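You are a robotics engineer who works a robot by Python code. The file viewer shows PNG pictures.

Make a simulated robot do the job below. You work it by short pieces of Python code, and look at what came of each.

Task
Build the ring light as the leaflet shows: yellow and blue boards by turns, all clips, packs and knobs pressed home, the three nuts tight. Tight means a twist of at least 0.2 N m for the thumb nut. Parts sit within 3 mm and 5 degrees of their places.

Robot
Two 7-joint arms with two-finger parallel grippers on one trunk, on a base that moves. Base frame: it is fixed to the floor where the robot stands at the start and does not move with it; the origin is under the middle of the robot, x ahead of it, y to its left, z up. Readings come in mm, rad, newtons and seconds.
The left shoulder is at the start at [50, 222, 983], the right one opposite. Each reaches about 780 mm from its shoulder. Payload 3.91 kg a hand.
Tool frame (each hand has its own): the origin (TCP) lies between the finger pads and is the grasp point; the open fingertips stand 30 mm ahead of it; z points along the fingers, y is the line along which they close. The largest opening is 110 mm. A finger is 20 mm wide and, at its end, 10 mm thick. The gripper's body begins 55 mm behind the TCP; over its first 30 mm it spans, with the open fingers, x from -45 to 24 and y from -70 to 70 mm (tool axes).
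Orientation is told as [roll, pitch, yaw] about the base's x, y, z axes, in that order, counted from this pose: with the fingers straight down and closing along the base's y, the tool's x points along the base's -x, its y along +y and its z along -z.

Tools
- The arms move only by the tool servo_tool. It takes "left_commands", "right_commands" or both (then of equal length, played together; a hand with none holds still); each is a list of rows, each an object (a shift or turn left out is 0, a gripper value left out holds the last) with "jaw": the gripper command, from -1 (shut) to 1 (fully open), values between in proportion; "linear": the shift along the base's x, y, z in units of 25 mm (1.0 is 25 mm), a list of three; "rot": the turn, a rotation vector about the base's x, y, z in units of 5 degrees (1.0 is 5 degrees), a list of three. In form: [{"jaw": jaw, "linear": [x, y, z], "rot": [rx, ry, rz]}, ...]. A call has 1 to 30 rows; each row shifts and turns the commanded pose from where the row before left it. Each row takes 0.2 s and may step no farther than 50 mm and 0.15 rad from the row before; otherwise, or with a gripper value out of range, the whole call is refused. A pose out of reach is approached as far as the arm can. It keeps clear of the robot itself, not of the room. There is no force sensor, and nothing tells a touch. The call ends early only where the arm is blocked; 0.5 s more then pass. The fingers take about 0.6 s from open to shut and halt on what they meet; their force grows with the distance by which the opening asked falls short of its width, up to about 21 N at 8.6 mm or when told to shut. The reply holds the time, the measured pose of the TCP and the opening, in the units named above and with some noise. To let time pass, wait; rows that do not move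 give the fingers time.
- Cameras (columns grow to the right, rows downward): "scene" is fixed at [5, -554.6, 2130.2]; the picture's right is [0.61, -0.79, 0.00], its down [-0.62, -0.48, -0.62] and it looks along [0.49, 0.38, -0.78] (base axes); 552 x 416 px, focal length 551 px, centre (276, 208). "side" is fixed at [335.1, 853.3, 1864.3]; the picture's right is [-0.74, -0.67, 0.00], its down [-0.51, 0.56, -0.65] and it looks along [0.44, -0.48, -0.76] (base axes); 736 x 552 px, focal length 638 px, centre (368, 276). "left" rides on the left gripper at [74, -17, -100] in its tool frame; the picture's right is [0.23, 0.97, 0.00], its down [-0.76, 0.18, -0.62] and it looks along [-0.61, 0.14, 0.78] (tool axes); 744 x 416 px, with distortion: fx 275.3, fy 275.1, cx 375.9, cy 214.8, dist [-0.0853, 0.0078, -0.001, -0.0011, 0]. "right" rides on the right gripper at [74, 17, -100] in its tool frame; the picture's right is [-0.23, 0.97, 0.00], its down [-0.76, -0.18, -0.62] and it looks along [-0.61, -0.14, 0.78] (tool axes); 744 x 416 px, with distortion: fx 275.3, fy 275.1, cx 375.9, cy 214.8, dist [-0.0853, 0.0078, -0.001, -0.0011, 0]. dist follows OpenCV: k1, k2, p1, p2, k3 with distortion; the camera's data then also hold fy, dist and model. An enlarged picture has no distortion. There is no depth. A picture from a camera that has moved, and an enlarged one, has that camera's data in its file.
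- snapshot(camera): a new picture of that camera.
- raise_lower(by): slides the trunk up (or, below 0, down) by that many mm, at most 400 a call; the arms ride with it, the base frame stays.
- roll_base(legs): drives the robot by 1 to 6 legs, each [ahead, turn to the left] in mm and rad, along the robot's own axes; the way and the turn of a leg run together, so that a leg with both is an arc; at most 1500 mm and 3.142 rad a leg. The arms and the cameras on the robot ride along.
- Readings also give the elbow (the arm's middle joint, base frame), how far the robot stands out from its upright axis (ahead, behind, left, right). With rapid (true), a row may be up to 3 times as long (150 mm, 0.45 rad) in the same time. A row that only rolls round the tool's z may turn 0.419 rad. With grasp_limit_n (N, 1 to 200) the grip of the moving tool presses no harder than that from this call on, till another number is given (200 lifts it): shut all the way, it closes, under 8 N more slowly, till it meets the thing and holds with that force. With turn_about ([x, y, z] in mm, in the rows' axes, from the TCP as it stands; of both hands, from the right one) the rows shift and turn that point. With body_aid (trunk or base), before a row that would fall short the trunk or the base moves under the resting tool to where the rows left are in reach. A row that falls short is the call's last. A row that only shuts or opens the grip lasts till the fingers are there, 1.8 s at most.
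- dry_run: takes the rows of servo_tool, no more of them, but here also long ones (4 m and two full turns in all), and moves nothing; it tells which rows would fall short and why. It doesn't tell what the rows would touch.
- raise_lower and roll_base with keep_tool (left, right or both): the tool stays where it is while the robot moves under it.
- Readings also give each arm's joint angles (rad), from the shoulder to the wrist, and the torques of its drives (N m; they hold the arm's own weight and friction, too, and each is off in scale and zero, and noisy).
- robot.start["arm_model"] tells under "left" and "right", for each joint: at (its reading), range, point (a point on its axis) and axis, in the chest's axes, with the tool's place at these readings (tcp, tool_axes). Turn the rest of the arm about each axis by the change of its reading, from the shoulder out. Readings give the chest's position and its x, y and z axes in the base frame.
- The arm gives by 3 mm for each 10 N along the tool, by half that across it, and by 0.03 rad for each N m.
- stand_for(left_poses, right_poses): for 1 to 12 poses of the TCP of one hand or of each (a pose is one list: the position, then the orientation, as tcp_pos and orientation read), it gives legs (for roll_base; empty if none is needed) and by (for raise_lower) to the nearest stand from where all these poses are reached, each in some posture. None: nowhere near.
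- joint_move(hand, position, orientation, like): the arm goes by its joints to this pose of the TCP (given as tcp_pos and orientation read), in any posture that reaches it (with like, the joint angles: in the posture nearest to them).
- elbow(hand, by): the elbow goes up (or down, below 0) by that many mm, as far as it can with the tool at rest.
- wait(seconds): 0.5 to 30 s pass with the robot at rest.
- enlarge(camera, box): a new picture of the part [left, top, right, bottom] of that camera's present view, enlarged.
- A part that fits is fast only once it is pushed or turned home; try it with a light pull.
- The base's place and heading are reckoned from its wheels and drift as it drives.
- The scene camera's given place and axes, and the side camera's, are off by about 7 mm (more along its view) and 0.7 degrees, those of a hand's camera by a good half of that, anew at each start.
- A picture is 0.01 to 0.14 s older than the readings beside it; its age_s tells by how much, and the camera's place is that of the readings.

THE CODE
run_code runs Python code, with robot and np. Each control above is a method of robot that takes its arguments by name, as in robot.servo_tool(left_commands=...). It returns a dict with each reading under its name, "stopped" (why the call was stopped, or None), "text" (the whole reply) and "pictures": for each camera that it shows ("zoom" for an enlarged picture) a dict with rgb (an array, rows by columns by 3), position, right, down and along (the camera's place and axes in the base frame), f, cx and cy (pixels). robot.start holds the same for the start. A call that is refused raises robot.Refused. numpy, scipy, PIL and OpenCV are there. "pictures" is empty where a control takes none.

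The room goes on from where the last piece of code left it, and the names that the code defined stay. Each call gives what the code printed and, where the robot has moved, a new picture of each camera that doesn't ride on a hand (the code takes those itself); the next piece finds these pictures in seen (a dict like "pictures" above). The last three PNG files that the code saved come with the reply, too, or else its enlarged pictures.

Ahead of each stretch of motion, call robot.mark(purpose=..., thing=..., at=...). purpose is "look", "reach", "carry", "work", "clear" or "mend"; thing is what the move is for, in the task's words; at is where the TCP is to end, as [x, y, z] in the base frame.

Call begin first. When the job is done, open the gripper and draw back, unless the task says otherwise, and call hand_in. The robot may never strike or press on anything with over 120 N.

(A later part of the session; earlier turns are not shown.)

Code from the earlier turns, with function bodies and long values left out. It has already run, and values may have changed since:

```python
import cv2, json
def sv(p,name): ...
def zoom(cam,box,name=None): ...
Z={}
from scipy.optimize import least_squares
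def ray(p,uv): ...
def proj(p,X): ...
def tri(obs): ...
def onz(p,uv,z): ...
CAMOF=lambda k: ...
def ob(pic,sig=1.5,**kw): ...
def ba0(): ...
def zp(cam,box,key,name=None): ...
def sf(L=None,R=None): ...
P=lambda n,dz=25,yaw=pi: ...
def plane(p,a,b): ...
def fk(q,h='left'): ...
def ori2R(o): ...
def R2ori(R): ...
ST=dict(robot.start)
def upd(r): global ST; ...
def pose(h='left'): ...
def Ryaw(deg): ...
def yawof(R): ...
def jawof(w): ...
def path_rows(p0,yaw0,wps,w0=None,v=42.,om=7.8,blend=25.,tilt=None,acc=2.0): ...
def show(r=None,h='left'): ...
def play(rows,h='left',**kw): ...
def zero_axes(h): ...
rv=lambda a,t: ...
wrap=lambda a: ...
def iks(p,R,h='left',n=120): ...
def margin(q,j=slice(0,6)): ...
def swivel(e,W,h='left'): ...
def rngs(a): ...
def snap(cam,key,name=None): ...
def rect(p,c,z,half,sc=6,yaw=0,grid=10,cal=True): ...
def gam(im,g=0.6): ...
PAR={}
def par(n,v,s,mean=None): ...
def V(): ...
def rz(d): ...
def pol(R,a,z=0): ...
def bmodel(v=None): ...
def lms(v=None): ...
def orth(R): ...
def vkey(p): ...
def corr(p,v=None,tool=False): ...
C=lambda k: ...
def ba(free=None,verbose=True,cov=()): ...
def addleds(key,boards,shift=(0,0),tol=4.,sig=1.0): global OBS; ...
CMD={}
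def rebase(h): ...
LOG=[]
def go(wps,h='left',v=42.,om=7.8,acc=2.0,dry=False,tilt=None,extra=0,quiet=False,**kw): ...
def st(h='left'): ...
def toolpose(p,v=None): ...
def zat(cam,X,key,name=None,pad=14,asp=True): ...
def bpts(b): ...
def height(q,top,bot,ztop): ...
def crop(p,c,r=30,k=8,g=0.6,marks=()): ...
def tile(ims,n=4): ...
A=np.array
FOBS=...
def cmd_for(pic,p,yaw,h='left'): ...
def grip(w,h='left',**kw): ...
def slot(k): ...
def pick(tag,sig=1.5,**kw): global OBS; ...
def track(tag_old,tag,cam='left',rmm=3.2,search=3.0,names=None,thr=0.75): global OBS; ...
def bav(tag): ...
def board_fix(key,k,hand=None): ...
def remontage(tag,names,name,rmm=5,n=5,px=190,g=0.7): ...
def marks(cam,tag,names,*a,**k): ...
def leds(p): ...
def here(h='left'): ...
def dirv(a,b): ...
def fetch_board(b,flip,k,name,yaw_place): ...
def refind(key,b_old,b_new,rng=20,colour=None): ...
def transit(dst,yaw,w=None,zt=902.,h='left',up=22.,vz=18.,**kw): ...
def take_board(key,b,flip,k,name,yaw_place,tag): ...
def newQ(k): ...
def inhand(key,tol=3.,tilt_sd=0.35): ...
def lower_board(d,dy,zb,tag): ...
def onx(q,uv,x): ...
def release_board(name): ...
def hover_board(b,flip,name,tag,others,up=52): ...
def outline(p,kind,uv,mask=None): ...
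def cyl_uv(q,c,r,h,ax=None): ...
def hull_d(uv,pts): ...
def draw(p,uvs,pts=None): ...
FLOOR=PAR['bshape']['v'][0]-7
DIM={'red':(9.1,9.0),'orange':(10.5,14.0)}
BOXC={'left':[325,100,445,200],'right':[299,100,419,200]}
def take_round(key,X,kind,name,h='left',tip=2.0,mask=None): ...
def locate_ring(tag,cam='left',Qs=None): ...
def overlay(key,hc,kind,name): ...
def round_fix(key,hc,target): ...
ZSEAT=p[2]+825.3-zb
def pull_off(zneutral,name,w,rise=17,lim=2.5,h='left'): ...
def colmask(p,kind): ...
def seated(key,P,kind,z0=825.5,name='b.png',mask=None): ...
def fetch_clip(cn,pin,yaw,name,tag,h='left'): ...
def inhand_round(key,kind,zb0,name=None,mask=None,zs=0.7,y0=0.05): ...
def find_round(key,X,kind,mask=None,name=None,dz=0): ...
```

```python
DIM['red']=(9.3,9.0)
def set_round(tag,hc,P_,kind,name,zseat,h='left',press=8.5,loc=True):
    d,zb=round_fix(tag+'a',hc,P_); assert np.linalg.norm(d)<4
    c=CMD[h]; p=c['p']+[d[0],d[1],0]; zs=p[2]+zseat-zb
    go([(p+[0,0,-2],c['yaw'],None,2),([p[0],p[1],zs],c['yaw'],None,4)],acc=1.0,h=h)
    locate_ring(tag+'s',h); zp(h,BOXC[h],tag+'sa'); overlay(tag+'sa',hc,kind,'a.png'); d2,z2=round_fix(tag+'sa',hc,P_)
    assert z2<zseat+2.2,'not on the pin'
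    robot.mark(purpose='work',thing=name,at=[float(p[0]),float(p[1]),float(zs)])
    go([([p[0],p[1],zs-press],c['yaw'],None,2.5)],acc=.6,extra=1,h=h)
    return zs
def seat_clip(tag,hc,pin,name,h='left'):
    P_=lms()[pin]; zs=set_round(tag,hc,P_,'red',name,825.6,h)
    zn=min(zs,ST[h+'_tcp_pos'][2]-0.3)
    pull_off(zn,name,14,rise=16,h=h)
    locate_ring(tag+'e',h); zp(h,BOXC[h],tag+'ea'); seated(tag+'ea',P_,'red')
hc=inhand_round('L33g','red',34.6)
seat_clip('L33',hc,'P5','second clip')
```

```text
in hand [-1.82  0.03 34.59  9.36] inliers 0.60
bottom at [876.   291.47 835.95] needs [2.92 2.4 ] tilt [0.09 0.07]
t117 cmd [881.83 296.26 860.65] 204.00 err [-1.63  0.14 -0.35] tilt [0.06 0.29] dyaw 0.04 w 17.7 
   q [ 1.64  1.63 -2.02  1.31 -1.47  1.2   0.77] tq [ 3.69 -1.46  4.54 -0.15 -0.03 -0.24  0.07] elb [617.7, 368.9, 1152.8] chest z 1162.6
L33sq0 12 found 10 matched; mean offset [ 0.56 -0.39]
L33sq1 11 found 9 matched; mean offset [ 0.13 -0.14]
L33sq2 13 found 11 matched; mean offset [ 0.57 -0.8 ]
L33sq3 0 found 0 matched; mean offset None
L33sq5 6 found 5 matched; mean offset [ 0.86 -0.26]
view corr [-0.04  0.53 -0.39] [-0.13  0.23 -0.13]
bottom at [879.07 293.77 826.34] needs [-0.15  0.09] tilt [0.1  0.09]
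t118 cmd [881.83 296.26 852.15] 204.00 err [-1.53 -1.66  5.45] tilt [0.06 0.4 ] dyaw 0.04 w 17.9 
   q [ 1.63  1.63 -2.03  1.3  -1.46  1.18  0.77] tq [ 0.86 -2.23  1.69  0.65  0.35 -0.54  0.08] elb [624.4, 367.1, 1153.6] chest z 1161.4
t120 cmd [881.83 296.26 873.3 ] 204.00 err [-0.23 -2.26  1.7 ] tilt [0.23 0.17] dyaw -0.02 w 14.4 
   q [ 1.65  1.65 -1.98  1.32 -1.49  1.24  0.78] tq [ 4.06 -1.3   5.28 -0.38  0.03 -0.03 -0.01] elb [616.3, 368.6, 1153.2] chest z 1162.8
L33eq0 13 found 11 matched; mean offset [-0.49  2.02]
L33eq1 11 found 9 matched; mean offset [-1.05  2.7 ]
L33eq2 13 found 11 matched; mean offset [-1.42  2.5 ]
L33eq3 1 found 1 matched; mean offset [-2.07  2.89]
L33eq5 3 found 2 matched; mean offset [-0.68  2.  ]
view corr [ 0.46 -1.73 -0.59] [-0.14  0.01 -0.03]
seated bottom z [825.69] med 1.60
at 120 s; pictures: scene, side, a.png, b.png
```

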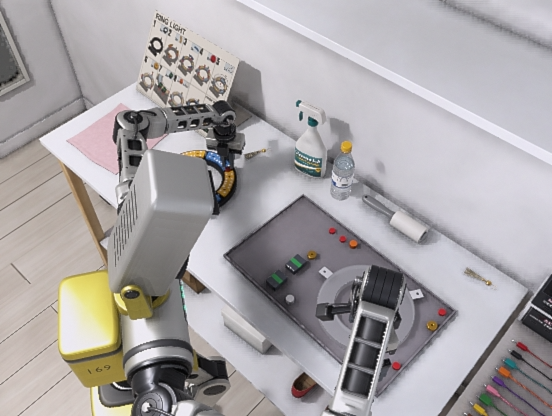

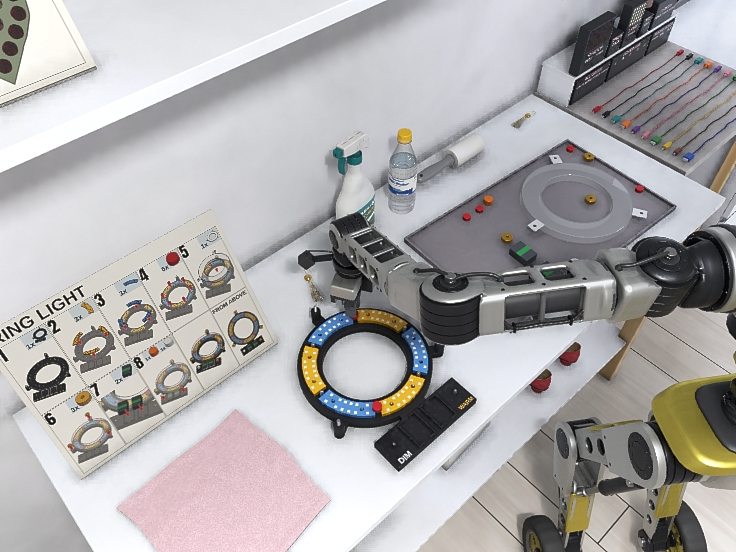

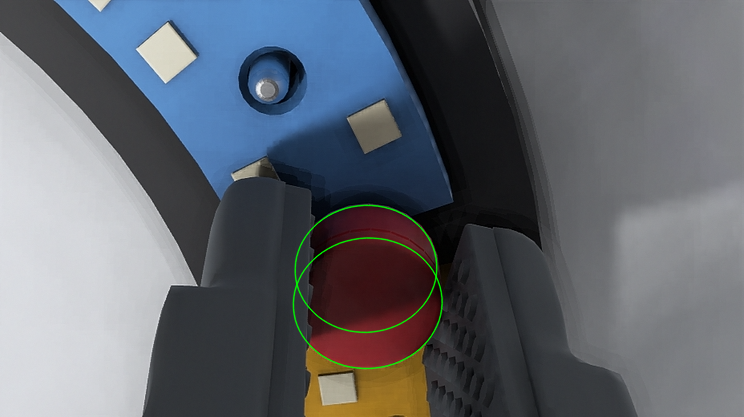

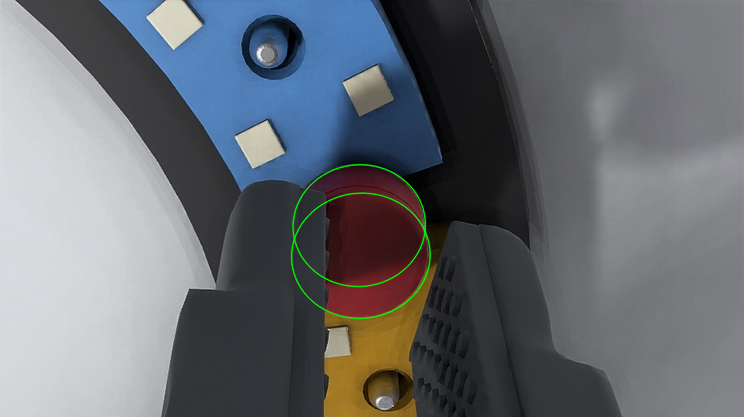

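```python
def ring_shift():
    z=zp('side',[275,290,495,480],'_rs'); g0=cv2.cvtColor(Z['side_ring']['rgb'],cv2.COLOR_RGB2GRAY); g1=cv2.cvtColor(z['rgb'],cv2.COLOR_RGB2GRAY); out=[]
    for n,(u,v,r) in {'DIM':(425,486,26),'WARM':(605,328,26),'S1':(235,405,30),'S0':(166,68,28),'S2':(527,168,28)}.items():
        up=lambda a:cv2.resize(a,None,fx=4,fy=4,interpolation=cv2.INTER_CUBIC)
        m=cv2.matchTemplate(up(g1[v-r-14:v+r+14,u-r-14:u+r+14]),up(g0[v-r:v+r,u-r:u+r]),cv2.TM_CCOEFF_NORMED); _,mx,_,l=cv2.minMaxLoc(m)
        if mx>0.7: out.append((n,round(mx,2),np.round((A(l)/4-14)*0.66,1).tolist()))
    print('ring shift mm',out)
ring_shift()
e=A([A(s['left_tcp_pos'])-p for h,p,y,s in LOG if p[2]>855][-14:]); print(e.mean(0),e.std(0))
CMD['left']['p']=CMD['left']['p']+e.mean(0)*[1,1,0.5]
def fetch_clip(cn,pin,yaw,name,tag,h='left',up=14):
    c=PAR[cn]['v']; robot.mark(purpose='reach',thing=name,at=[float(c[0]),float(c[1]),838.])
    transit([c[0],c[1],856],yaw,w=28,up=up,h=h,grasp_limit_n=200)
    zp(h,BOXC[h],tag+'h'); take_round(tag+'h',c,'red',name,h=h,tip=2.3)
    zp(h,BOXC[h],tag+'g'); hc=inhand_round(tag+'g','red',33.0)
    P_=lms()[pin]; robot.mark(purpose='carry',thing=name,at=[float(P_[0]),float(P_[1]),857.])
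    transit([P_[0],P_[1],871],yaw,up=30,h=h)
    locate_ring(tag,h); zp(h,BOXC[h],tag+'a'); overlay(tag+'a',hc,'red','b.png'); d,zb=round_fix(tag+'a',hc,P_)
    return hc
hc=fetch_clip('c1','P1',180,'third clip','L34')
```

```text
ring shift mm [('DIM', 1.0, [-0.2, 0.0]), ('WARM', 0.99, [-0.2, 0.0]), ('S1', 0.99, [-0.2, 0.0]), ('S0', 0.99, [0.0, 0.0])]
[-0.66 -0.73 -0.  ] [0.6  0.88 0.76]
t123 cmd [ 884.8  -100.83  856.  ] 180.00 err [-1.    0.03  0.5 ] tilt [0.23 0.23] dyaw -0.03 w 27.7 
   q [ 1.55  0.69 -1.99  1.06 -1.37  1.19  1.03] tq [14.26  0.05  4.2  -0.72 -0.1  -0.04 -0.02] elb [725.1, 120.5, 1150.5] chest z 1160.9
found [ 883.84 -100.44    9.32] med 0.35 minus tool [1.03 0.18] tool z 856.5052064449138
t124 cmd [ 885.83 -100.64  838.44] 180.00 err [ 0.37 -0.86  0.56] tilt [0.23 0.23] dyaw -0.15 w 27.7 
   q [ 1.51  0.67 -1.98  1.01 -1.36  1.16  1.  ] tq [14.72  0.12  4.01 -0.74 -0.13 -0.11  0.04] elb [726.1, 113.1, 1140.1] chest z 1160.9
t125 cmd [ 885.83 -100.64  838.44] 180.00 err [ 0.57 -0.56  1.06] tilt [0.23 0.23] dyaw -0.03 w 18.0 
   q [ 1.51  0.67 -1.98  1.01 -1.36  1.16  1.  ] tq [14.36 -0.33  4.01 -1.33 -0.04 -0.03 -0.06] elb [726.1, 113.1, 1140.1] chest z 1160.9
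in hand [-2.02  0.04 32.93  9.38] inliers 0.57
t130 cmd [804.47 461.88 871.  ] 180.00 err [-0.57 -0.58 -0.  ] tilt [0.23 0.23] dyaw -0.15 w 18.0 
   q [ 1.83  2.01 -2.02  1.21 -1.59  1.33 -0.09] tq [-1.32 -3.53  4.93  0.59  0.   -0.01  0.  ] elb [526.6, 420.8, 1130.7] chest z 1166.5
L34q0 14 found 12 matched; mean offset [-0.46 -0.67]
L34q1 14 found 11 matched; mean offset [-0.9  -0.12]
L34q2 5 found 5 matched; mean offset [-1.2  -0.25]
L34q4 7 found 6 matched; mean offset [-1.02 -0.65]
L34q5 13 found 11 matched; mean offset [-0.82 -0.67]
view corr [ 0.97  0.13 -0.93] [-0.08  0.09 -0.03]
bottom at [801.96 460.86 838.26] needs [2.51 1.02] tilt [0.36 0.14]
at 130 s; pictures: scene, side, b.png
```

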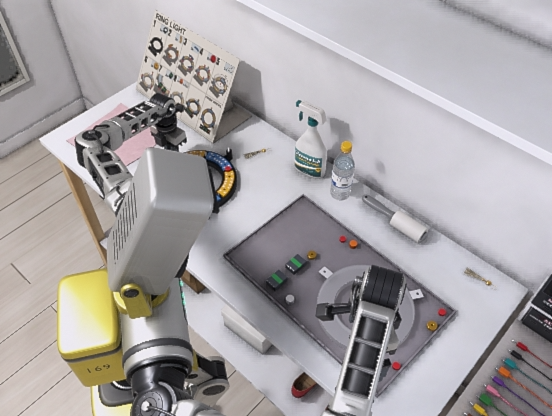

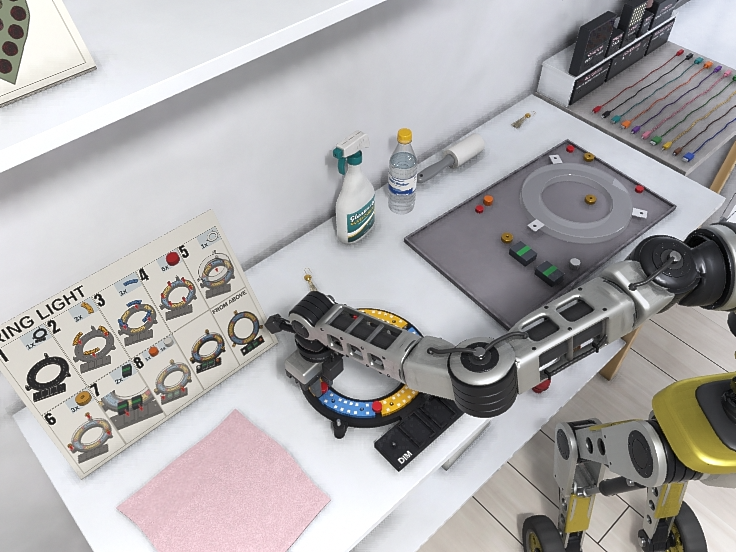

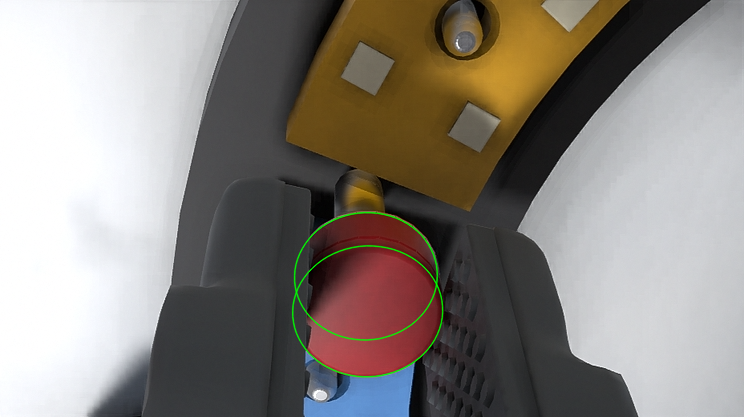

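```python
seat_clip('L34',hc,'P1','third clip')
```

```text
bottom at [801.96 460.86 838.26] needs [2.51 1.02] tilt [0.36 0.14]
t131 cmd [806.98 462.9  858.34] 180.00 err [-1.08 -0.7   0.56] tilt [0.23 0.23] dyaw -0.15 w 18.0 
   q [ 1.84  2.   -2.06  1.18 -1.58  1.3  -0.1 ] tq [-0.91 -3.56  4.61 -0.25  0.05 -0.12 -0.07] elb [530.2, 422.3, 1124.6] chest z 1162.0
L34sq0 14 found 12 matched; mean offset [-0.31  0.33]
L34sq1 13 found 11 matched; mean offset [-0.26  0.45]
L34sq2 5 found 4 matched; mean offset [-0.05  0.37]
L34sq4 5 found 4 matched; mean offset [-0.52  0.58]
L34sq5 13 found 11 matched; mean offset [-0.61  0.58]
view corr [ 0.14 -0.25  0.05] [-0.01  0.    0.1 ]
bottom at [803.62 462.05 826.1 ] needs [ 0.85 -0.17] tilt [0.35 0.1 ]
t132 cmd [806.98 462.9  849.84] 180.00 err [-0.18 -1.2   7.86] tilt [0.06 0.4 ] dyaw 0.09 w 18.2 
   q [ 1.84  1.99 -2.08  1.17 -1.57  1.29 -0.1 ] tq [-1.45 -3.36  1.01  0.3   0.29 -0.45  0.03] elb [532.5, 417.7, 1125.5] chest z 1162.8
t135 cmd [806.98 462.9  873.4 ] 180.00 err [-1.18 -1.3  -0.  ] tilt [0.06 0.46] dyaw 0.09 w 14.3 
   q [ 1.8   2.01 -1.99  1.21 -1.58  1.33 -0.08] tq [-1.31 -3.59  4.97  0.02 -0.03 -0.04  0.01] elb [526.8, 417.3, 1128.9] chest z 1162.0
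L34eq0 14 found 12 matched; mean offset [-0.01  0.75]
L34eq1 13 found 11 matched; mean offset [-0.13  0.29]
L34eq2 5 found 5 matched; mean offset [0.29 0.  ]
L34eq4 8 found 7 matched; mean offset [0.82 1.34]
L34eq5 14 found 12 matched; mean offset [0.26 1.51]
view corr [0.21 0.22 0.27] [-0.15  0.03 -0.06]
seated bottom z [825.59] med 6.81
at 135 s; pictures: scene, side, a.png, b.png
```

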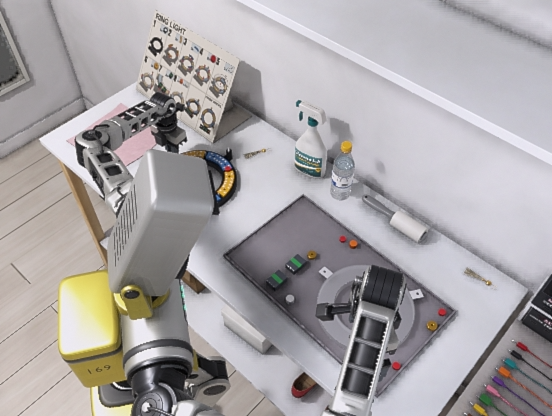

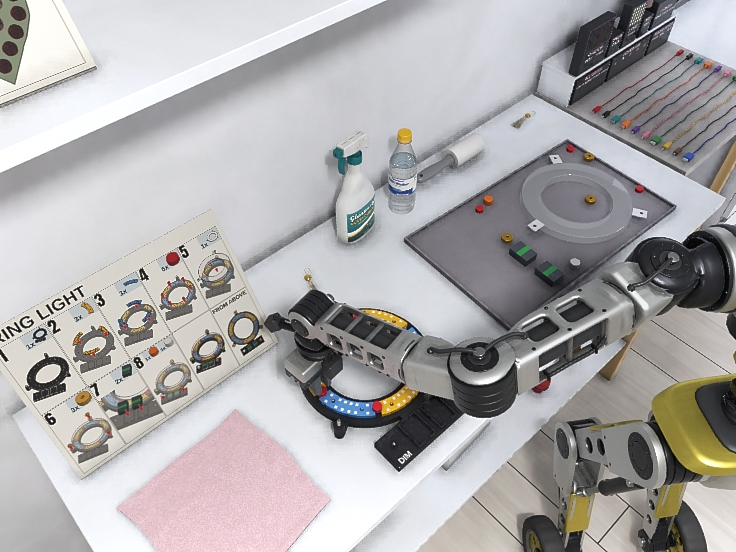

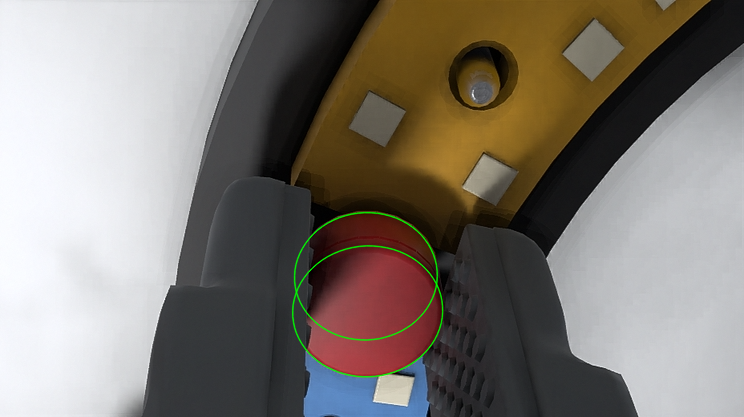

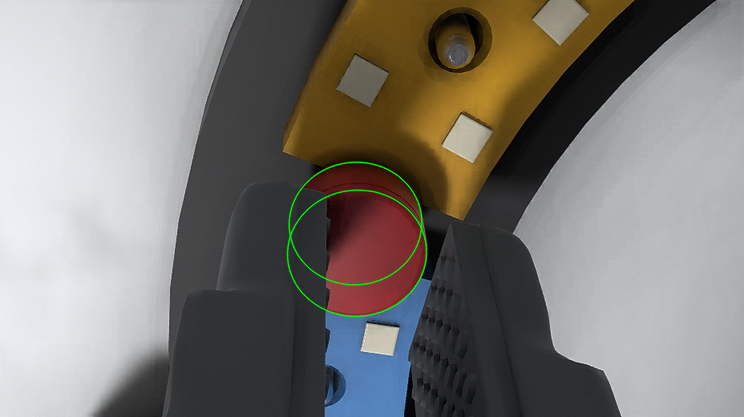

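```python
hc=fetch_clip('c2','P0',110,'fourth clip','L35')
```

```text
t139 cmd [ 877.9  -142.64  856.  ] 110.00 err [-1.4   1.64  1.1 ] tilt [0.23 0.34] dyaw 0.18 w 27.1 
   q [ 1.52  0.57 -1.95  0.95 -1.36  1.22 -0.18] tq [14.82 -0.52  4.06 -1.32 -0.1  -0.09 -0.02] elb [721.4, 85.9, 1140.3] chest z 1161.0
found [ 878.31 -142.77    9.3 ] med 0.43 minus tool [ 1.75 -0.74] tool z 856.3483334631981
t140 cmd [ 879.65 -143.38  838.53] 110.00 err [-0.85 -0.52  0.17] tilt [0.23 0.34] dyaw 0.18 w 27.1 
   q [ 1.48  0.54 -1.94  0.89 -1.35  1.19 -0.21] tq [15.38  0.18  3.56 -0.7  -0.07 -0.09  0.1 ] elb [719.1, 77.9, 1128.4] chest z 1161.0
t141 cmd [ 879.65 -143.38  838.53] 110.00 err [-0.85 -0.32  0.07] tilt [0.23 0.34] dyaw 0.18 w 18.2 
   q [ 1.48  0.54 -1.94  0.89 -1.35  1.19 -0.2 ] tq [15.53 -0.07  3.82 -0.77 -0.02 -0.07  0.07] elb [719.1, 77.9, 1128.4] chest z 1161.0
in hand [-1.8   0.08 32.8   9.34] inliers 0.51
t145 cmd [890.19 399.36 871.  ] 110.00 err [-1.09 -1.26  1.7 ] tilt [0.23 0.34] dyaw 0.18 w 18.1 
   q [ 1.64  1.65 -2.05  0.96 -1.32  1.23 -1.25] tq [ 2.76 -1.38  3.93 -0.77  0.01 -0.08 -0.03] elb [616.7, 370.5, 1152.1] chest z 1162.1
L35q0 13 found 11 matched; mean offset [-0.2   0.47]
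L35q1 6 found 5 matched; mean offset [-0.46  0.4 ]
L35q3 14 found 12 matched; mean offset [0.04 0.83]
L35q4 14 found 12 matched; mean offset [0.05 0.87]
L35q5 2 found 2 matched; mean offset [0.1  0.88]
view corr [ 0.26 -0.2   0.34] [-0.11 -0.02  0.07]
bottom at [888.2  399.81 838.24] needs [ 1.99 -0.45] tilt [0.23 0.43]
at 145 s; pictures: scene, side, b.png
```

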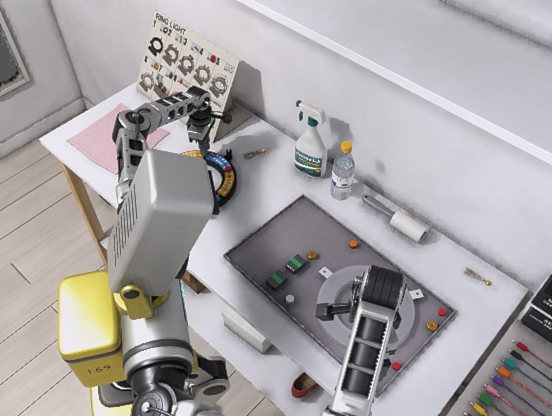

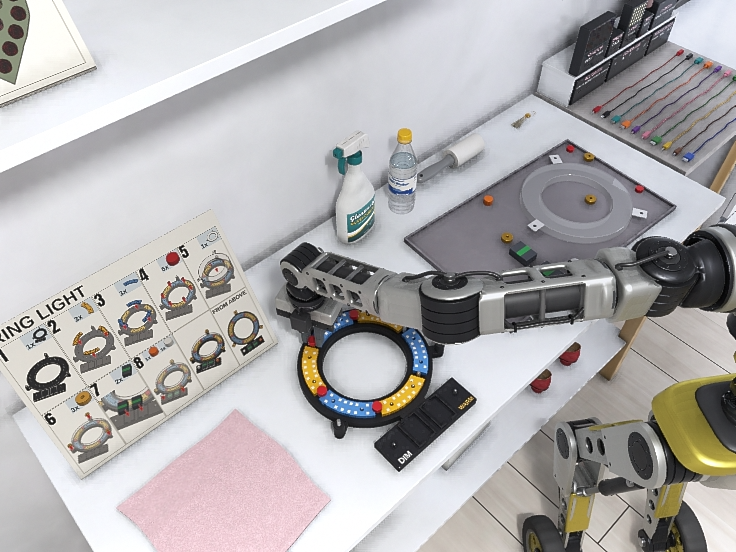

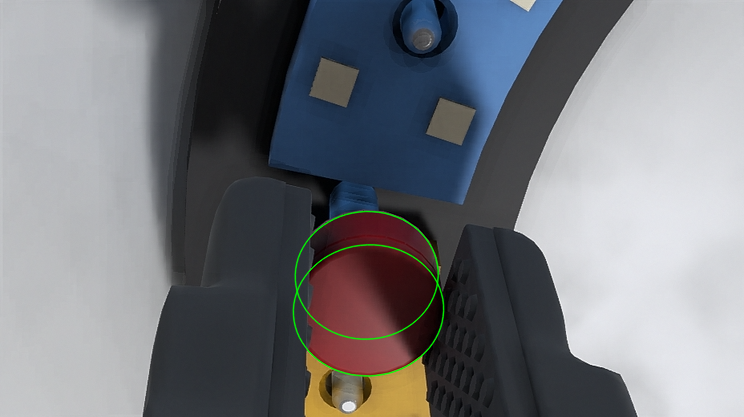

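```python
seat_clip('L35',hc,'P0','fourth clip')
ba(cov=['cam_left','ring','ringshape','stand0'])
```

```text
bottom at [888.2  399.81 838.24] needs [ 1.99 -0.45] tilt [0.23 0.43]
t147 cmd [892.19 398.91 858.36] 110.00 err [-1.29  0.19  1.54] tilt [0.23 0.23] dyaw 0.29 w 18.1 
   q [ 1.6   1.61 -2.1   0.92 -1.25  1.18 -1.28] tq [ 2.87 -1.67  3.43 -1.31  0.21 -0.19 -0.01] elb [626.1, 364.8, 1150.3] chest z 1162.1
L35sq0 13 found 11 matched; mean offset [-0.12 -0.02]
L35sq1 3 found 2 matched; mean offset [-0.84  0.83]
L35sq3 11 found 10 matched; mean offset [-1.88  0.44]
L35sq4 13 found 11 matched; mean offset [-0.95 -0.14]
L35sq5 5 found 4 matched; mean offset [-0.22 -0.15]
view corr [-0.32  0.57 -0.43] [-0.23 -0.11  0.06]
bottom at [890.33 399.5  826.45] needs [-0.13 -0.14] tilt [0.19 0.36]
t148 cmd [892.19 398.91 849.86] 110.00 err [-1.79 -0.21  6.64] tilt [0.29 0.34] dyaw 0.18 w 18.0 
   q [ 1.58  1.59 -2.11  0.9  -1.22  1.17 -1.29] tq [ 0.75 -2.53  1.74 -0.18  0.28 -1.12  0.06] elb [629.1, 359.7, 1154.2] chest z 1162.0
t150 cmd [892.19 398.91 872.2 ] 110.00 err [-1.09 -2.41 -0.3 ] tilt [-0.11  0.06] dyaw 0.18 w 13.6 
   q [ 1.62  1.64 -2.04  0.96 -1.32  1.23 -1.25] tq [ 2.28 -1.51  3.97 -1.08  0.04  0.    0.  ] elb [617.3, 370.9, 1153.9] chest z 1164.0
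L35eq0 13 found 11 matched; mean offset [0.81 1.  ]
L35eq1 3 found 2 matched; mean offset [0.44 1.22]
L35eq3 13 found 11 matched; mean offset [0.8  1.28]
L35eq4 13 found 11 matched; mean offset [1.07 1.23]
L35eq5 5 found 4 matched; mean offset [1.15 1.23]
view corr [-0.88 -0.62  0.02] [-0.15  0.    0.04]
seated bottom z [826.4] med 1.58
it 2 rms 0.28 bad [('L34q5', 'Q5.5', array([ 0.5, -3.3])), ('L34sq5', 'Q5.5', array([ 1.9, -5.4])), ('L34eq5', 'Q5.5', array([ 0.4, -3.1]))] fing [-1.4  1.   0.2  0.8  0.4  0.4 -0.9 -0.3  0.8  0.1  0.5  0.   0.7 -1.8 -1.   0.7  0.1 -1.  -0.2  0.5]
cam_left [-4.94  3.68  6.24 -0.15 -0.05  0.19] +- [0.1  0.16 0.29 0.03 0.04 0.04]
ring [793.07 356.59  -6.07] +- [0.18 0.17 0.04]
ringshape [106.15 832.58 829.54 148.16 851.53  15.  ] +- [0.11 0.34 0.34 0.16 0.34 0.01]
stand0 [-3.33  0.48 -0.51] +- [1.2  1.2  0.12]
at 150 s; pictures: scene, side, a.png, b.png
```

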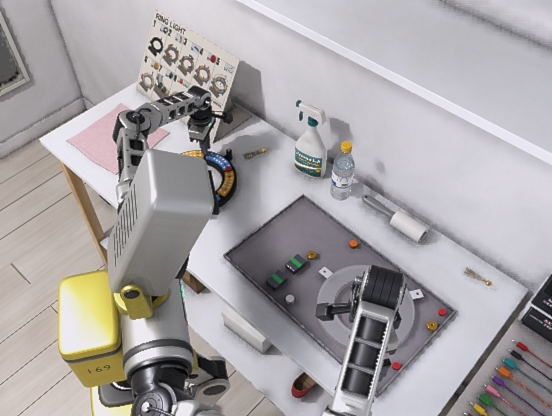

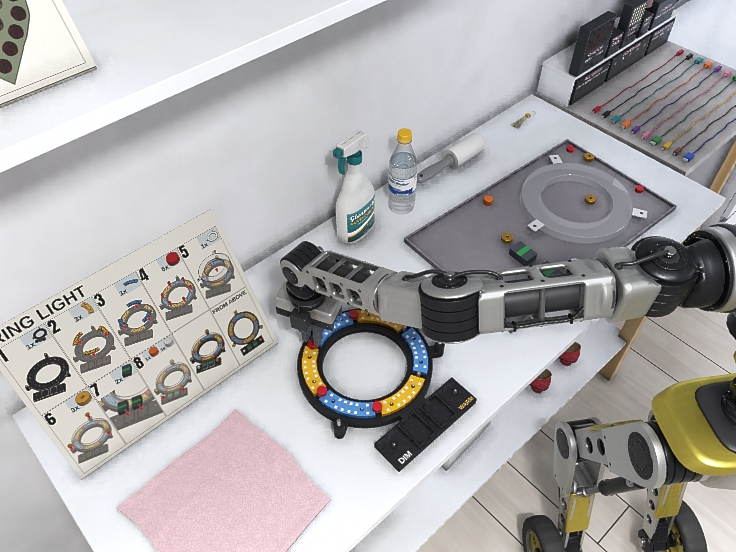

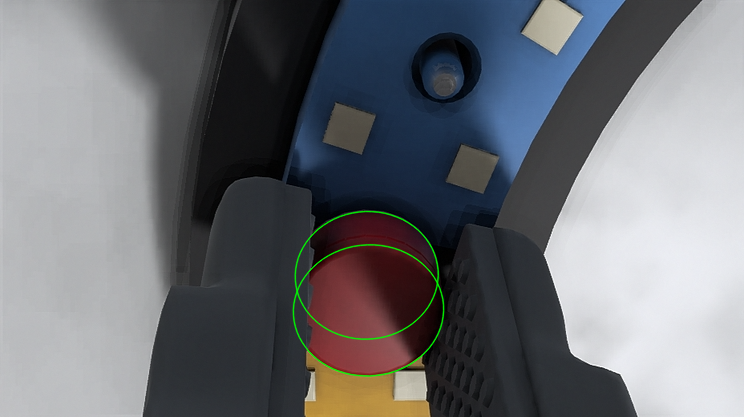

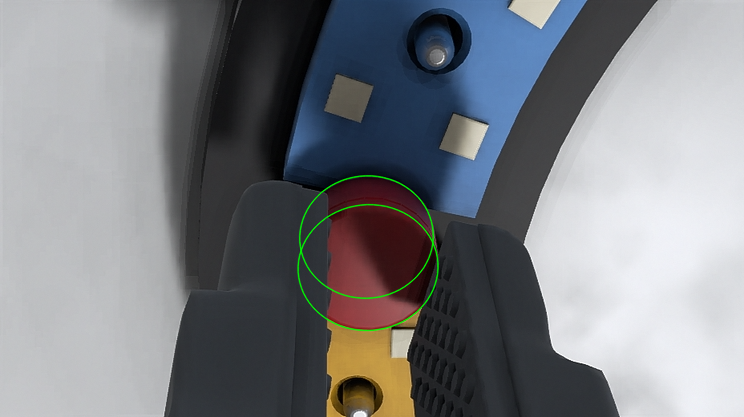

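```python
snap('right','R1','a.png'); q=corr(Z['R1'],None,True); ims=[]; FP={}
for sy in(-1,1):
    uv=proj(q,[[9.5,sy*55.9,30],[-9.5,sy*55.9,30]]); c=uv.mean(0); z=zp('right',[c[0]-55,c[1]-31,c[0]+55,c[1]+31],f'R1f{sy}')
    ims.append(gam(z['rgb']))
sv(np.vstack(ims),'b.png')
z=zp('side',[505,135,665,255],'side_dif'); sv(z,'c.png')
```

```text
at 150 s; pictures: a.png, b.png, c.png
```

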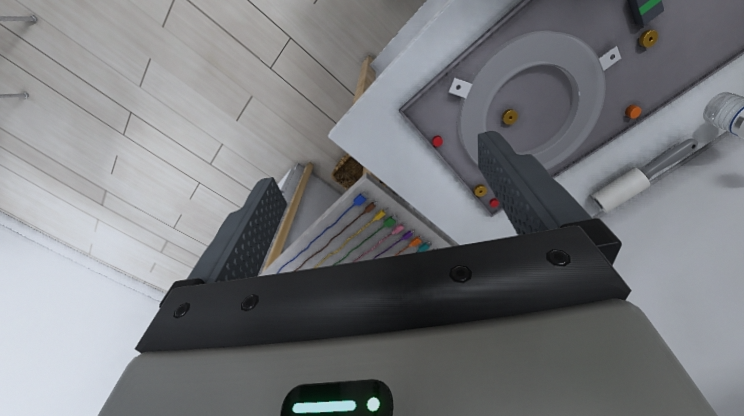

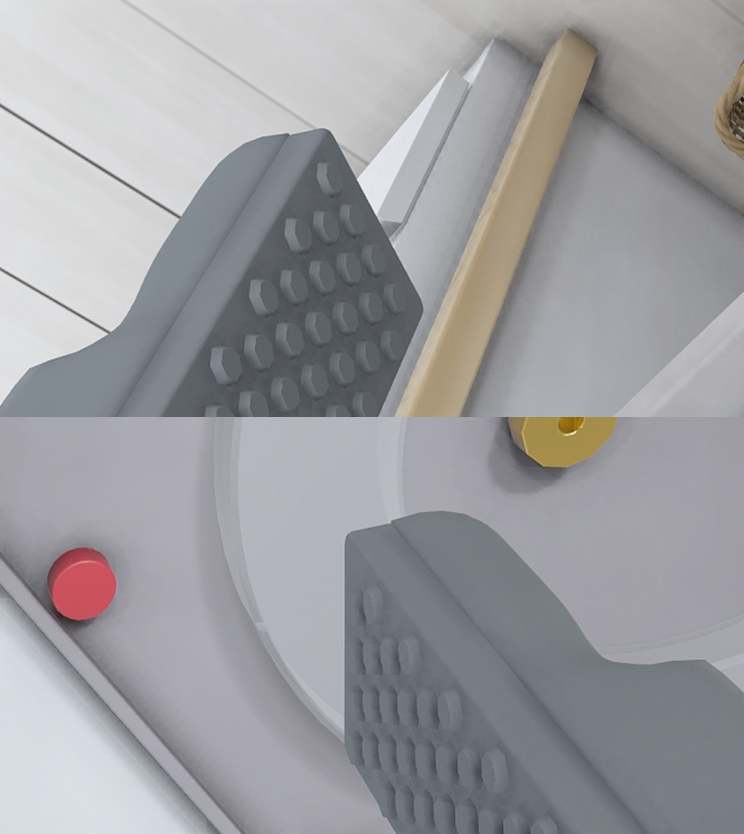

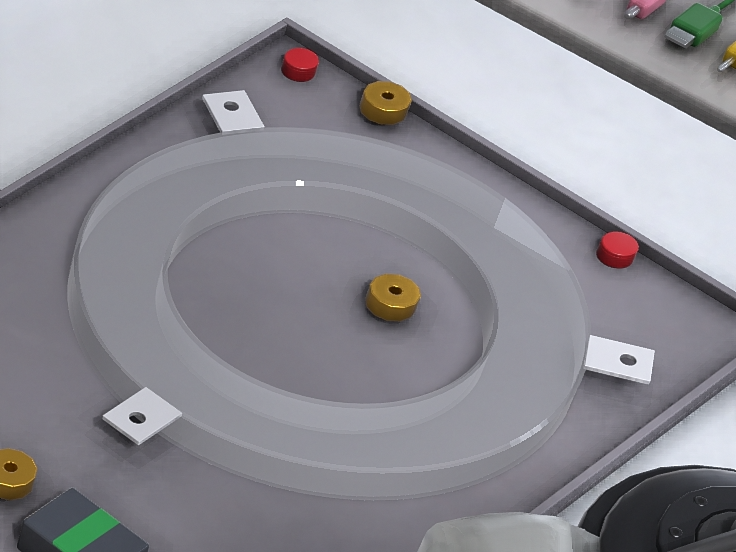

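```python
FOBS+=[('R1f-1',-1,1,110.1,A([328.5,127.]),1.5),('R1f-1',-1,-1,110.1,A([424,305.]),A([1.5,3])),('R1f1',1,1,110.1,A([345,116.]),1.5),('R1f1',1,-1,110.1,A([345,328.]),A([1.5,12]))]
ob('side_dif',1.5,t1=(137,417),t2=(231,106),t3=(628,359),n2=(395,290),n3=(388,95),c5=(300,59),c6=(618,244),n1=(10,467))
ba(cov=['cam_right'])
marks('right','R1',['c5','c6','n1','n2','n3','t1','t3','or'],rmm=16,n=4,px=230,g=0.9);
```

```text
it 2 rms 0.28 bad [('L34q5', 'Q5.5', array([ 0.5, -3.3])), ('L34sq5', 'Q5.5', array([ 1.9, -5.4])), ('L34eq5', 'Q5.5', array([ 0.4, -3.1]))] fing [-1.4  1.1  0.1  0.8  0.5  0.3 -0.9 -0.3  0.8  0.1  0.5 -0.   0.6 -1.7 -1.   0.6  0.  -1.  -0.2  0.4 -0.2 -0.   0.2  0.1  0.2 -0.1 -0.1  0.2]
cam_right [ 1.49  1.94 -1.28 -0.1  -0.11 -0.14] +- [0.42 0.5  0.31 0.18 0.14 0.07]
R1 ['c5', 'c6', 'n1', 'n2', 'n3', 't1', 't3', 'or']
at 150 s; pictures: a.png
```

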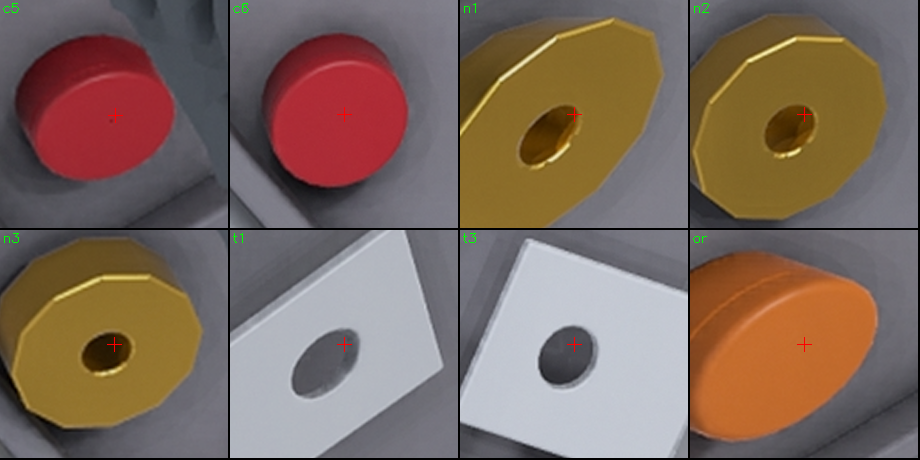

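```python
pick('R1',2.5,c5=(104,126),c6=(336,123),n1=(549,136),n2=(791,130),n3=(107,353),t1=(325,363),t3=(568,356),**{'or':(782,358)})
ba(cov=['cam_right','c5','c6','n2','n3','t1','t2','t3'])
def rob2w(p,hd=None):
    x,y,h=ST['robot x, y, heading']; return rz(np.degrees(h))@A(p,float)+[ST['chest position'][0],ST['chest position'][1],0]
rebase('right'); print(CMD)
def go2(wl,wr,dry=False,**kw):
    out={}
    for h,w in(('left',wl),('right',wr)):
        c=CMD[h]; out[h]=path_rows(c['p'],c['yaw'],w,w0=c['w'] if any(x[2] is not None for x in w) else None,acc=1.8)
    n=max(len(o[0]) for o in out.values()); assert n<=30
    a={h+'_commands':o[0]+[{'linear':[0,0,0]}]*(n-len(o[0])) for h,o in out.items()}
    t=robot.dry_run(**a)['text']; print(n,t)
    if dry or 'every row' not in t: return
    r=upd(robot.servo_tool(**a,**kw))
    for h,(rows,Q) in out.items():
        CMD[h]['p']=Q[-1,:3].copy(); CMD[h]['yaw']=Q[-1,3]
        if 'jaw' in rows[0]: CMD[h]['w']=Q[-1,4]
        st(h)
    if r['stopped']: raise RuntimeError(r['text'])
p,y=here(); PARK=A([745,110,990.]); RDY=rob2w([250,-500,1000]); print(RDY)
WL=[(p+[0,0,25],y,14,18),([860,340,950],y,None,30),(PARK,y,40,30)]; WR=[(RDY,-143.5-40,26,22)]
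go2(WL,WR,dry=True)
```

```text
it 2 rms 0.28 bad [('L34q5', 'Q5.5', array([ 0.5, -3.3])), ('L34sq5', 'Q5.5', array([ 1.9, -5.4])), ('L34eq5', 'Q5.5', array([ 0.4, -3.1]))] fing [-1.5  1.1  0.2  0.9  0.5  0.3 -0.9 -0.3  0.8  0.1  0.5 -0.   0.6 -1.7 -1.   0.6  0.  -1.  -0.2  0.5 -0.1 -0.1  0.2  0.2  0.2 -0.  -0.2  0.2]
cam_right [ 1.23  2.25 -1.28  0.02 -0.03 -0.14] +- [0.32 0.37 0.3  0.13 0.1  0.07]
c5 [ 833.89 -483.48  814.08] +- [0.92 0.88 0.66]
c6 [ 628.56 -458.42  814.08] +- [0.73 0.78 0.66]
n2 [ 697.43 -341.43  820.16] +- [0.7  0.7  0.69]
n3 [ 778.79 -479.88  820.17] +- [0.87 0.9  0.69]
t1 [ 744.2  -166.55  826.69] +- [0.57 0.58 0.68]
t2 [ 835.08 -406.43  826.69] +- [0.94 1.13 0.69]
t3 [ 582.06 -365.25  826.69] +- [0.63 0.68 0.68]
{'left': {'p': array([892.19, 398.91, 872.2 ]), 'yaw': np.float64(110.00000000000006), 'w': 14}, 'right': {'p': array([ 451.9, -418.5, 1201.2]), 'yaw': np.float64(-39.82056676159221), 'w': 110.2}}
[ 119.83 -542.47 1000.  ]
21 every row is in reach
at 150 s; pictures: scene, side
```

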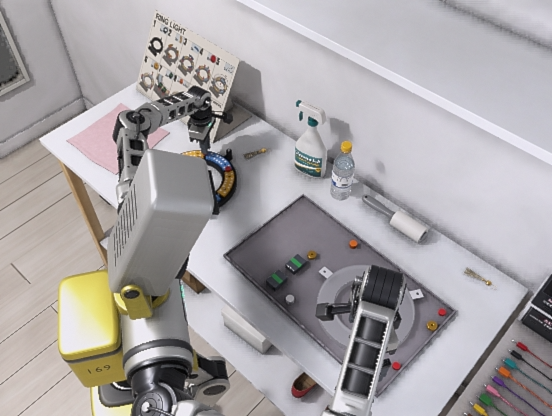

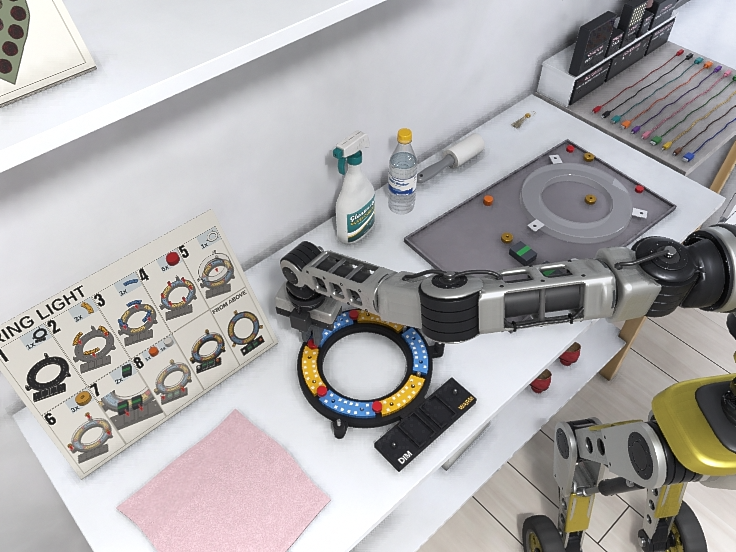

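```python
q=C('R1'); print(onz(q,(28,17),0),onz(q,(25,95),0))
print([onz(q,uv,800) for uv in[(329,135),(365,176)]],[onz(q,(365,176),z) for z in(700,750)])
zp('right',[0,0,260,200],'R1r','a.png')
```

```text
[ -845.99 -1227.83     0.  ] [ -871.34 -1651.88     0.  ]
[array([ 459.71, -576.93,  800.  ]), array([ 567.41, -608.64,  800.  ])] [array([ 599.11, -658.27,  700.  ]), array([ 583.26, -633.46,  750.  ])]
at 150 s; pictures: a.png
```

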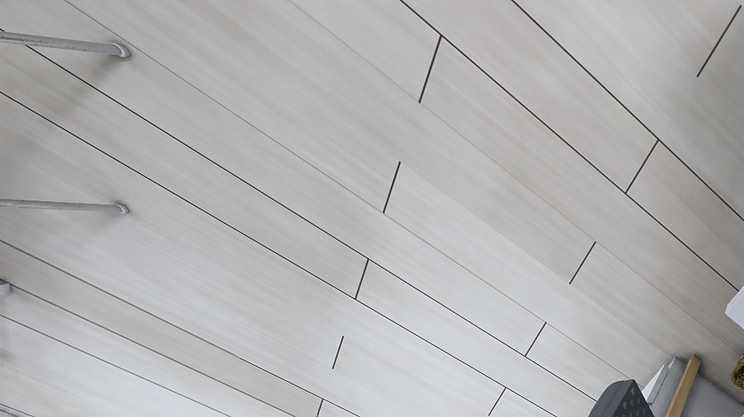

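```python
robot.mark(purpose='reach',thing='fifth clip',at=[628.,-458.,838.])
go2(WL,WR,grasp_limit_n=200)
r=upd(robot.roll_base(legs=[[0,1.52]])); print(r['text'])
STAND=3; par('stand3',[0,0,0],[8,8,2.0]); rebase('right')
snap('right','R2','a.png')
```

```text
21 every row is in reach
t155 cmd [745. 110. 990.] 110.00 err [-1.3 -0.8 -1.5] tilt [-0.06  0.06] dyaw 0.29 w 39.9 
   q [ 1.74  1.64 -1.68  2.14 -1.55  1.63 -0.02] tq [ 4.84 -1.78  5.2   0.27 -0.03  0.04  0.05] elb [622.7, 367.4, 1163.2] chest z 1164.9
t155 cmd [ 119.83 -542.47 1000.  ] -183.50 err [-0.43 -1.63 -1.2 ] tilt [0.17 0.17] dyaw -0.20 w 25.9 
   q [ 1.92  1.95 -1.73  2.03 -1.61  1.78 -0.54] tq [ 2.43 -3.49  5.61  0.92  0.07  0.07  0.05] elb [-101.2, -366.2, 1130.9] chest z 1164.9
time_s: 159.1
left_tcp_pos: [160.2, 500.7, 989.8]
left_orientation: [-0.001, 0.001, -2.827]
left_grip_width: 39.9
left_joint angles: [1.737, 1.644, -1.674, 2.14, -1.546, 1.628, -0.024]
left_joint torques: [4.24, -2.02, 5.15, -0.21, 0.02, 0.03, 0.05]
left_elbow: [-103.0, 387.4, 1161.1]
right_tcp_pos: [787.2, -151.8, 998.3]
right_orientation: [-0.001, -0.001, -1.676]
right_grip_width: 25.9
right_joint angles: [1.915, 1.946, -1.724, 2.028, -1.609, 1.777, -0.541]
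right_joint torques: [2.2, -3.49, 5.82, 1.04, 0.1, 0.04, 0.0]
right_elbow: [600.0, -365.4, 1132.2]
trunk travel left (down, up): [-407.0, 76.0]
robot x, y, heading: [247.2, 1.0, 0.835]
stands out: [408.0, 293.0, 581.0, 561.0]
chest position: [250.1, 0.2, 1164.9]
chest axes: [[0.6701, 0.7422, 0.0], [-0.7422, 0.6701, 0.0], [0.0, 0.0, 1.0]]
at 159 s; pictures: scene, side, a.png
```

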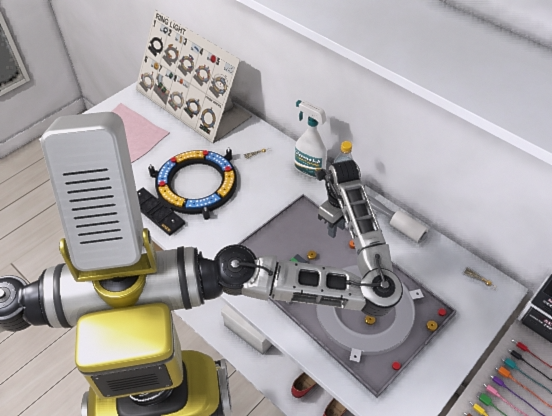

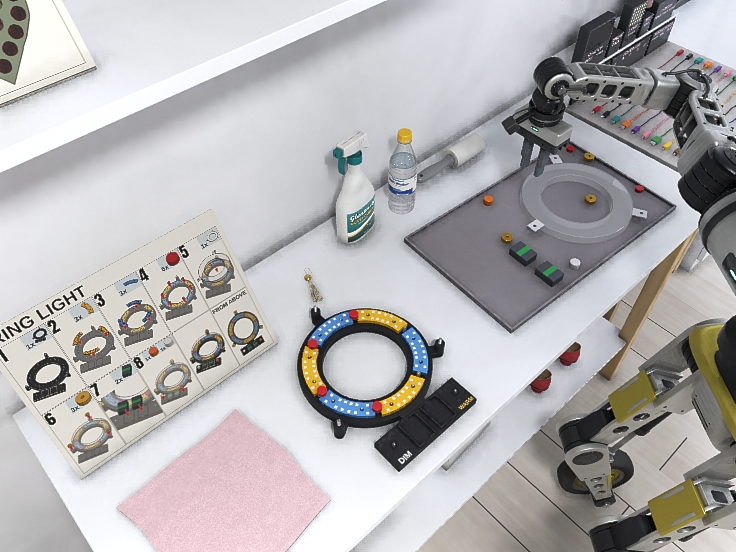

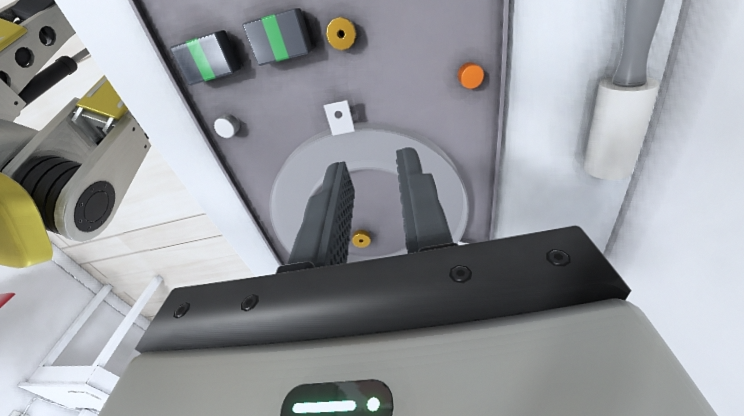

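```python
marks('right','R2',['n1','n2','t1','or','wh'],rmm=22,n=3,px=300,g=0.9)
q=corr(Z['R2'],None,True); ims=[]
for sy in(-1,1):
    uv=proj(q,[[9.5,sy*13.8,30],[-9.5,sy*13.8,30]]); c=uv.mean(0); z=zp('right',[c[0]-45,c[1]-25,c[0]+45,c[1]+25],f'R2f{sy}')
    for u in proj(corr(z,None,True),[[9.55,sy*(12.95+PAR['fing']['v'][1]),30],[-9.55,sy*(12.95+PAR['fing']['v'][1]),30]]): print(u); ims.append(crop(z,u,30,4,marks=[u]))
sv(tile(ims),'b.png'); print(PAR['fing']['v'])
zp('right',[160,0,370,150],'R2p','c.png')
```

```text
R2 ['n1', 'n2', 't1', 'or', 'wh']
[332.81  89.57]
[413.14 329.94]
[345.07  84.15]
[395.69 336.5 ]
[ 9.64  0.91 30.01]
at 159 s; pictures: a.png, b.png, c.png
```

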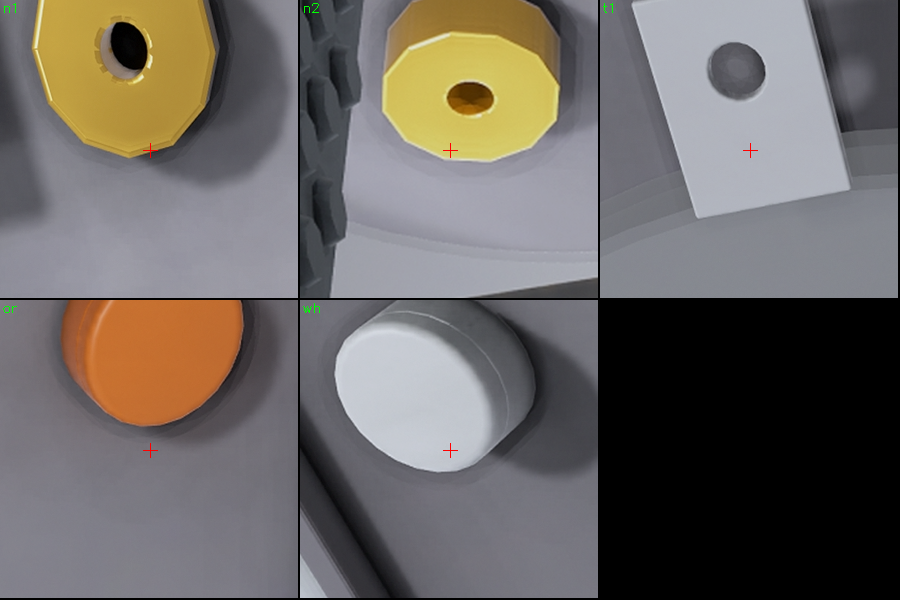

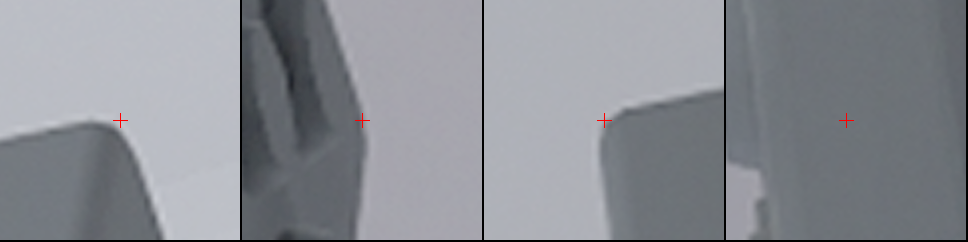

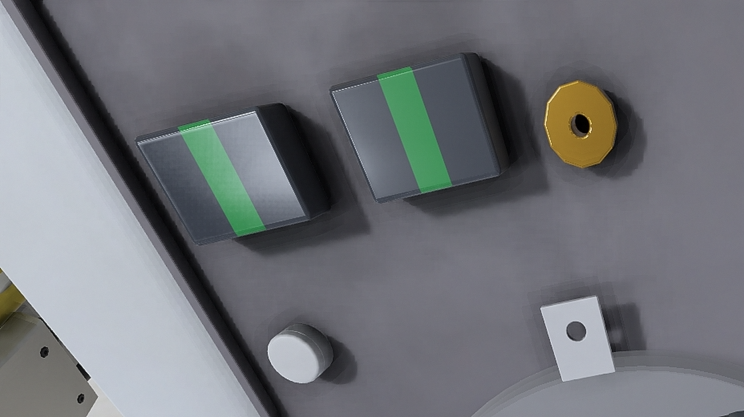

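```python
pick('R2',2.0,n1=(124,50),n2=(470,98),t1=(737,71),wh=(415,398),**{'or':(165,342)})
FOBS+=[('R2f-1',-1,1,25.9,A([331.8,88.6]),1.5),('R2f-1',-1,-1,25.9,A([414.6,333.4]),A([1.5,4])),('R2f1',1,1,25.9,A([343.6,83.4]),1.5)]
PAR['stand3']['s']=A([4,4,2.5]); PAR['stand3']['v']=A([0,0,-1.3])
ba(cov=['cam_right','stand3'])
SA=PAR['stand3']['v'].copy()   # this stand -> my working frame, held fixed for the commands
def s2w(p): o=A([249,0,0.]); return rz(SA[2])@(A(p,float)-o)+o+[SA[0],SA[1],0]
def w2s(p): o=A([249,0,0.]); return rz(-SA[2])@(A(p,float)-o-[SA[0],SA[1],0])+o
_path_rows=path_rows
def path_rows(*a,**k):
    rows,Q=_path_rows(*a,**k)
    for r in rows: r['linear']=[float(x) for x in rz(-SA[2])@r['linear']]
    return rows,Q
def rebase(h):
    p,R=pose(h); y=yawof(R)+SA[2]; CMD[h]=dict(p=s2w(p),yaw=y%360 if h=='left' else y%360-360,w=ST[h+'_grip_width'])
def st(h='left'):
    c=CMD[h]; o=np.degrees(ST[h+'_orientation'])
    print('t%.0f cmd'%ST['time_s'],c['p'],'%.2f'%c['yaw'],'err',s2w(ST[h+'_tcp_pos'])-c['p'],'tilt',o[:2],'dyaw %.2f'%((o[2]+SA[2]-c['yaw']+180)%360-180),'w',ST[h+'_grip_width'],'\n   q',np.array(ST[h+'_joint angles']),'tq',np.array(ST[h+'_joint torques']),'elb',ST[h+'_elbow'])
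class RB:
    def __init__(s,r): s._r=r; s.Refused=r.Refused
    def __getattr__(s,n): return getattr(s._r,n)
    def mark(s,purpose,thing,at): return s._r.mark(purpose=purpose,thing=thing,at=[round(float(x),1) for x in w2s(at)])
if not hasattr(robot,'_r'): robot=RB(robot)
rebase('right'); print(CMD['right'])
c=PAR['c6']['v']; robot.mark(purpose='reach',thing='fifth clip',at=[c[0],c[1],838.])
transit([c[0],c[1],858],-98.5,w=26,up=0,zt=930,h='right',dry=True)
```

```text
it 2 rms 0.28 bad [('L34q5', 'Q5.5', array([ 0.5, -3.3])), ('L34sq5', 'Q5.5', array([ 1.9, -5.4])), ('L34eq5', 'Q5.5', array([ 0.4, -3.1]))] fing [-1.1  1.1  0.1  0.8  0.3  0.4 -1.  -0.2  0.9  0.1  0.6  0.   0.7 -1.8 -1.1  0.7  0.1 -1.  -0.3  0.5 -0.4  0.2  0.1  0.5  0.1  0.  -0.2  0.2  0.4 -0.  -0.5
 -0.4  0.4 -0.2]
cam_right [ 1.23  2.27 -1.16  0.05 -0.02 -0.12] +- [0.26 0.33 0.27 0.12 0.09 0.06]
stand3 [ 0.65  0.34 -1.38] +- [1.16 1.79 0.18]
{'p': array([ 784.04, -164.37,  998.3 ]), 'yaw': np.float64(-97.40708581356051), 'w': 25.9}
17 every row is in reach
at 159 s; pictures: scene, side
```

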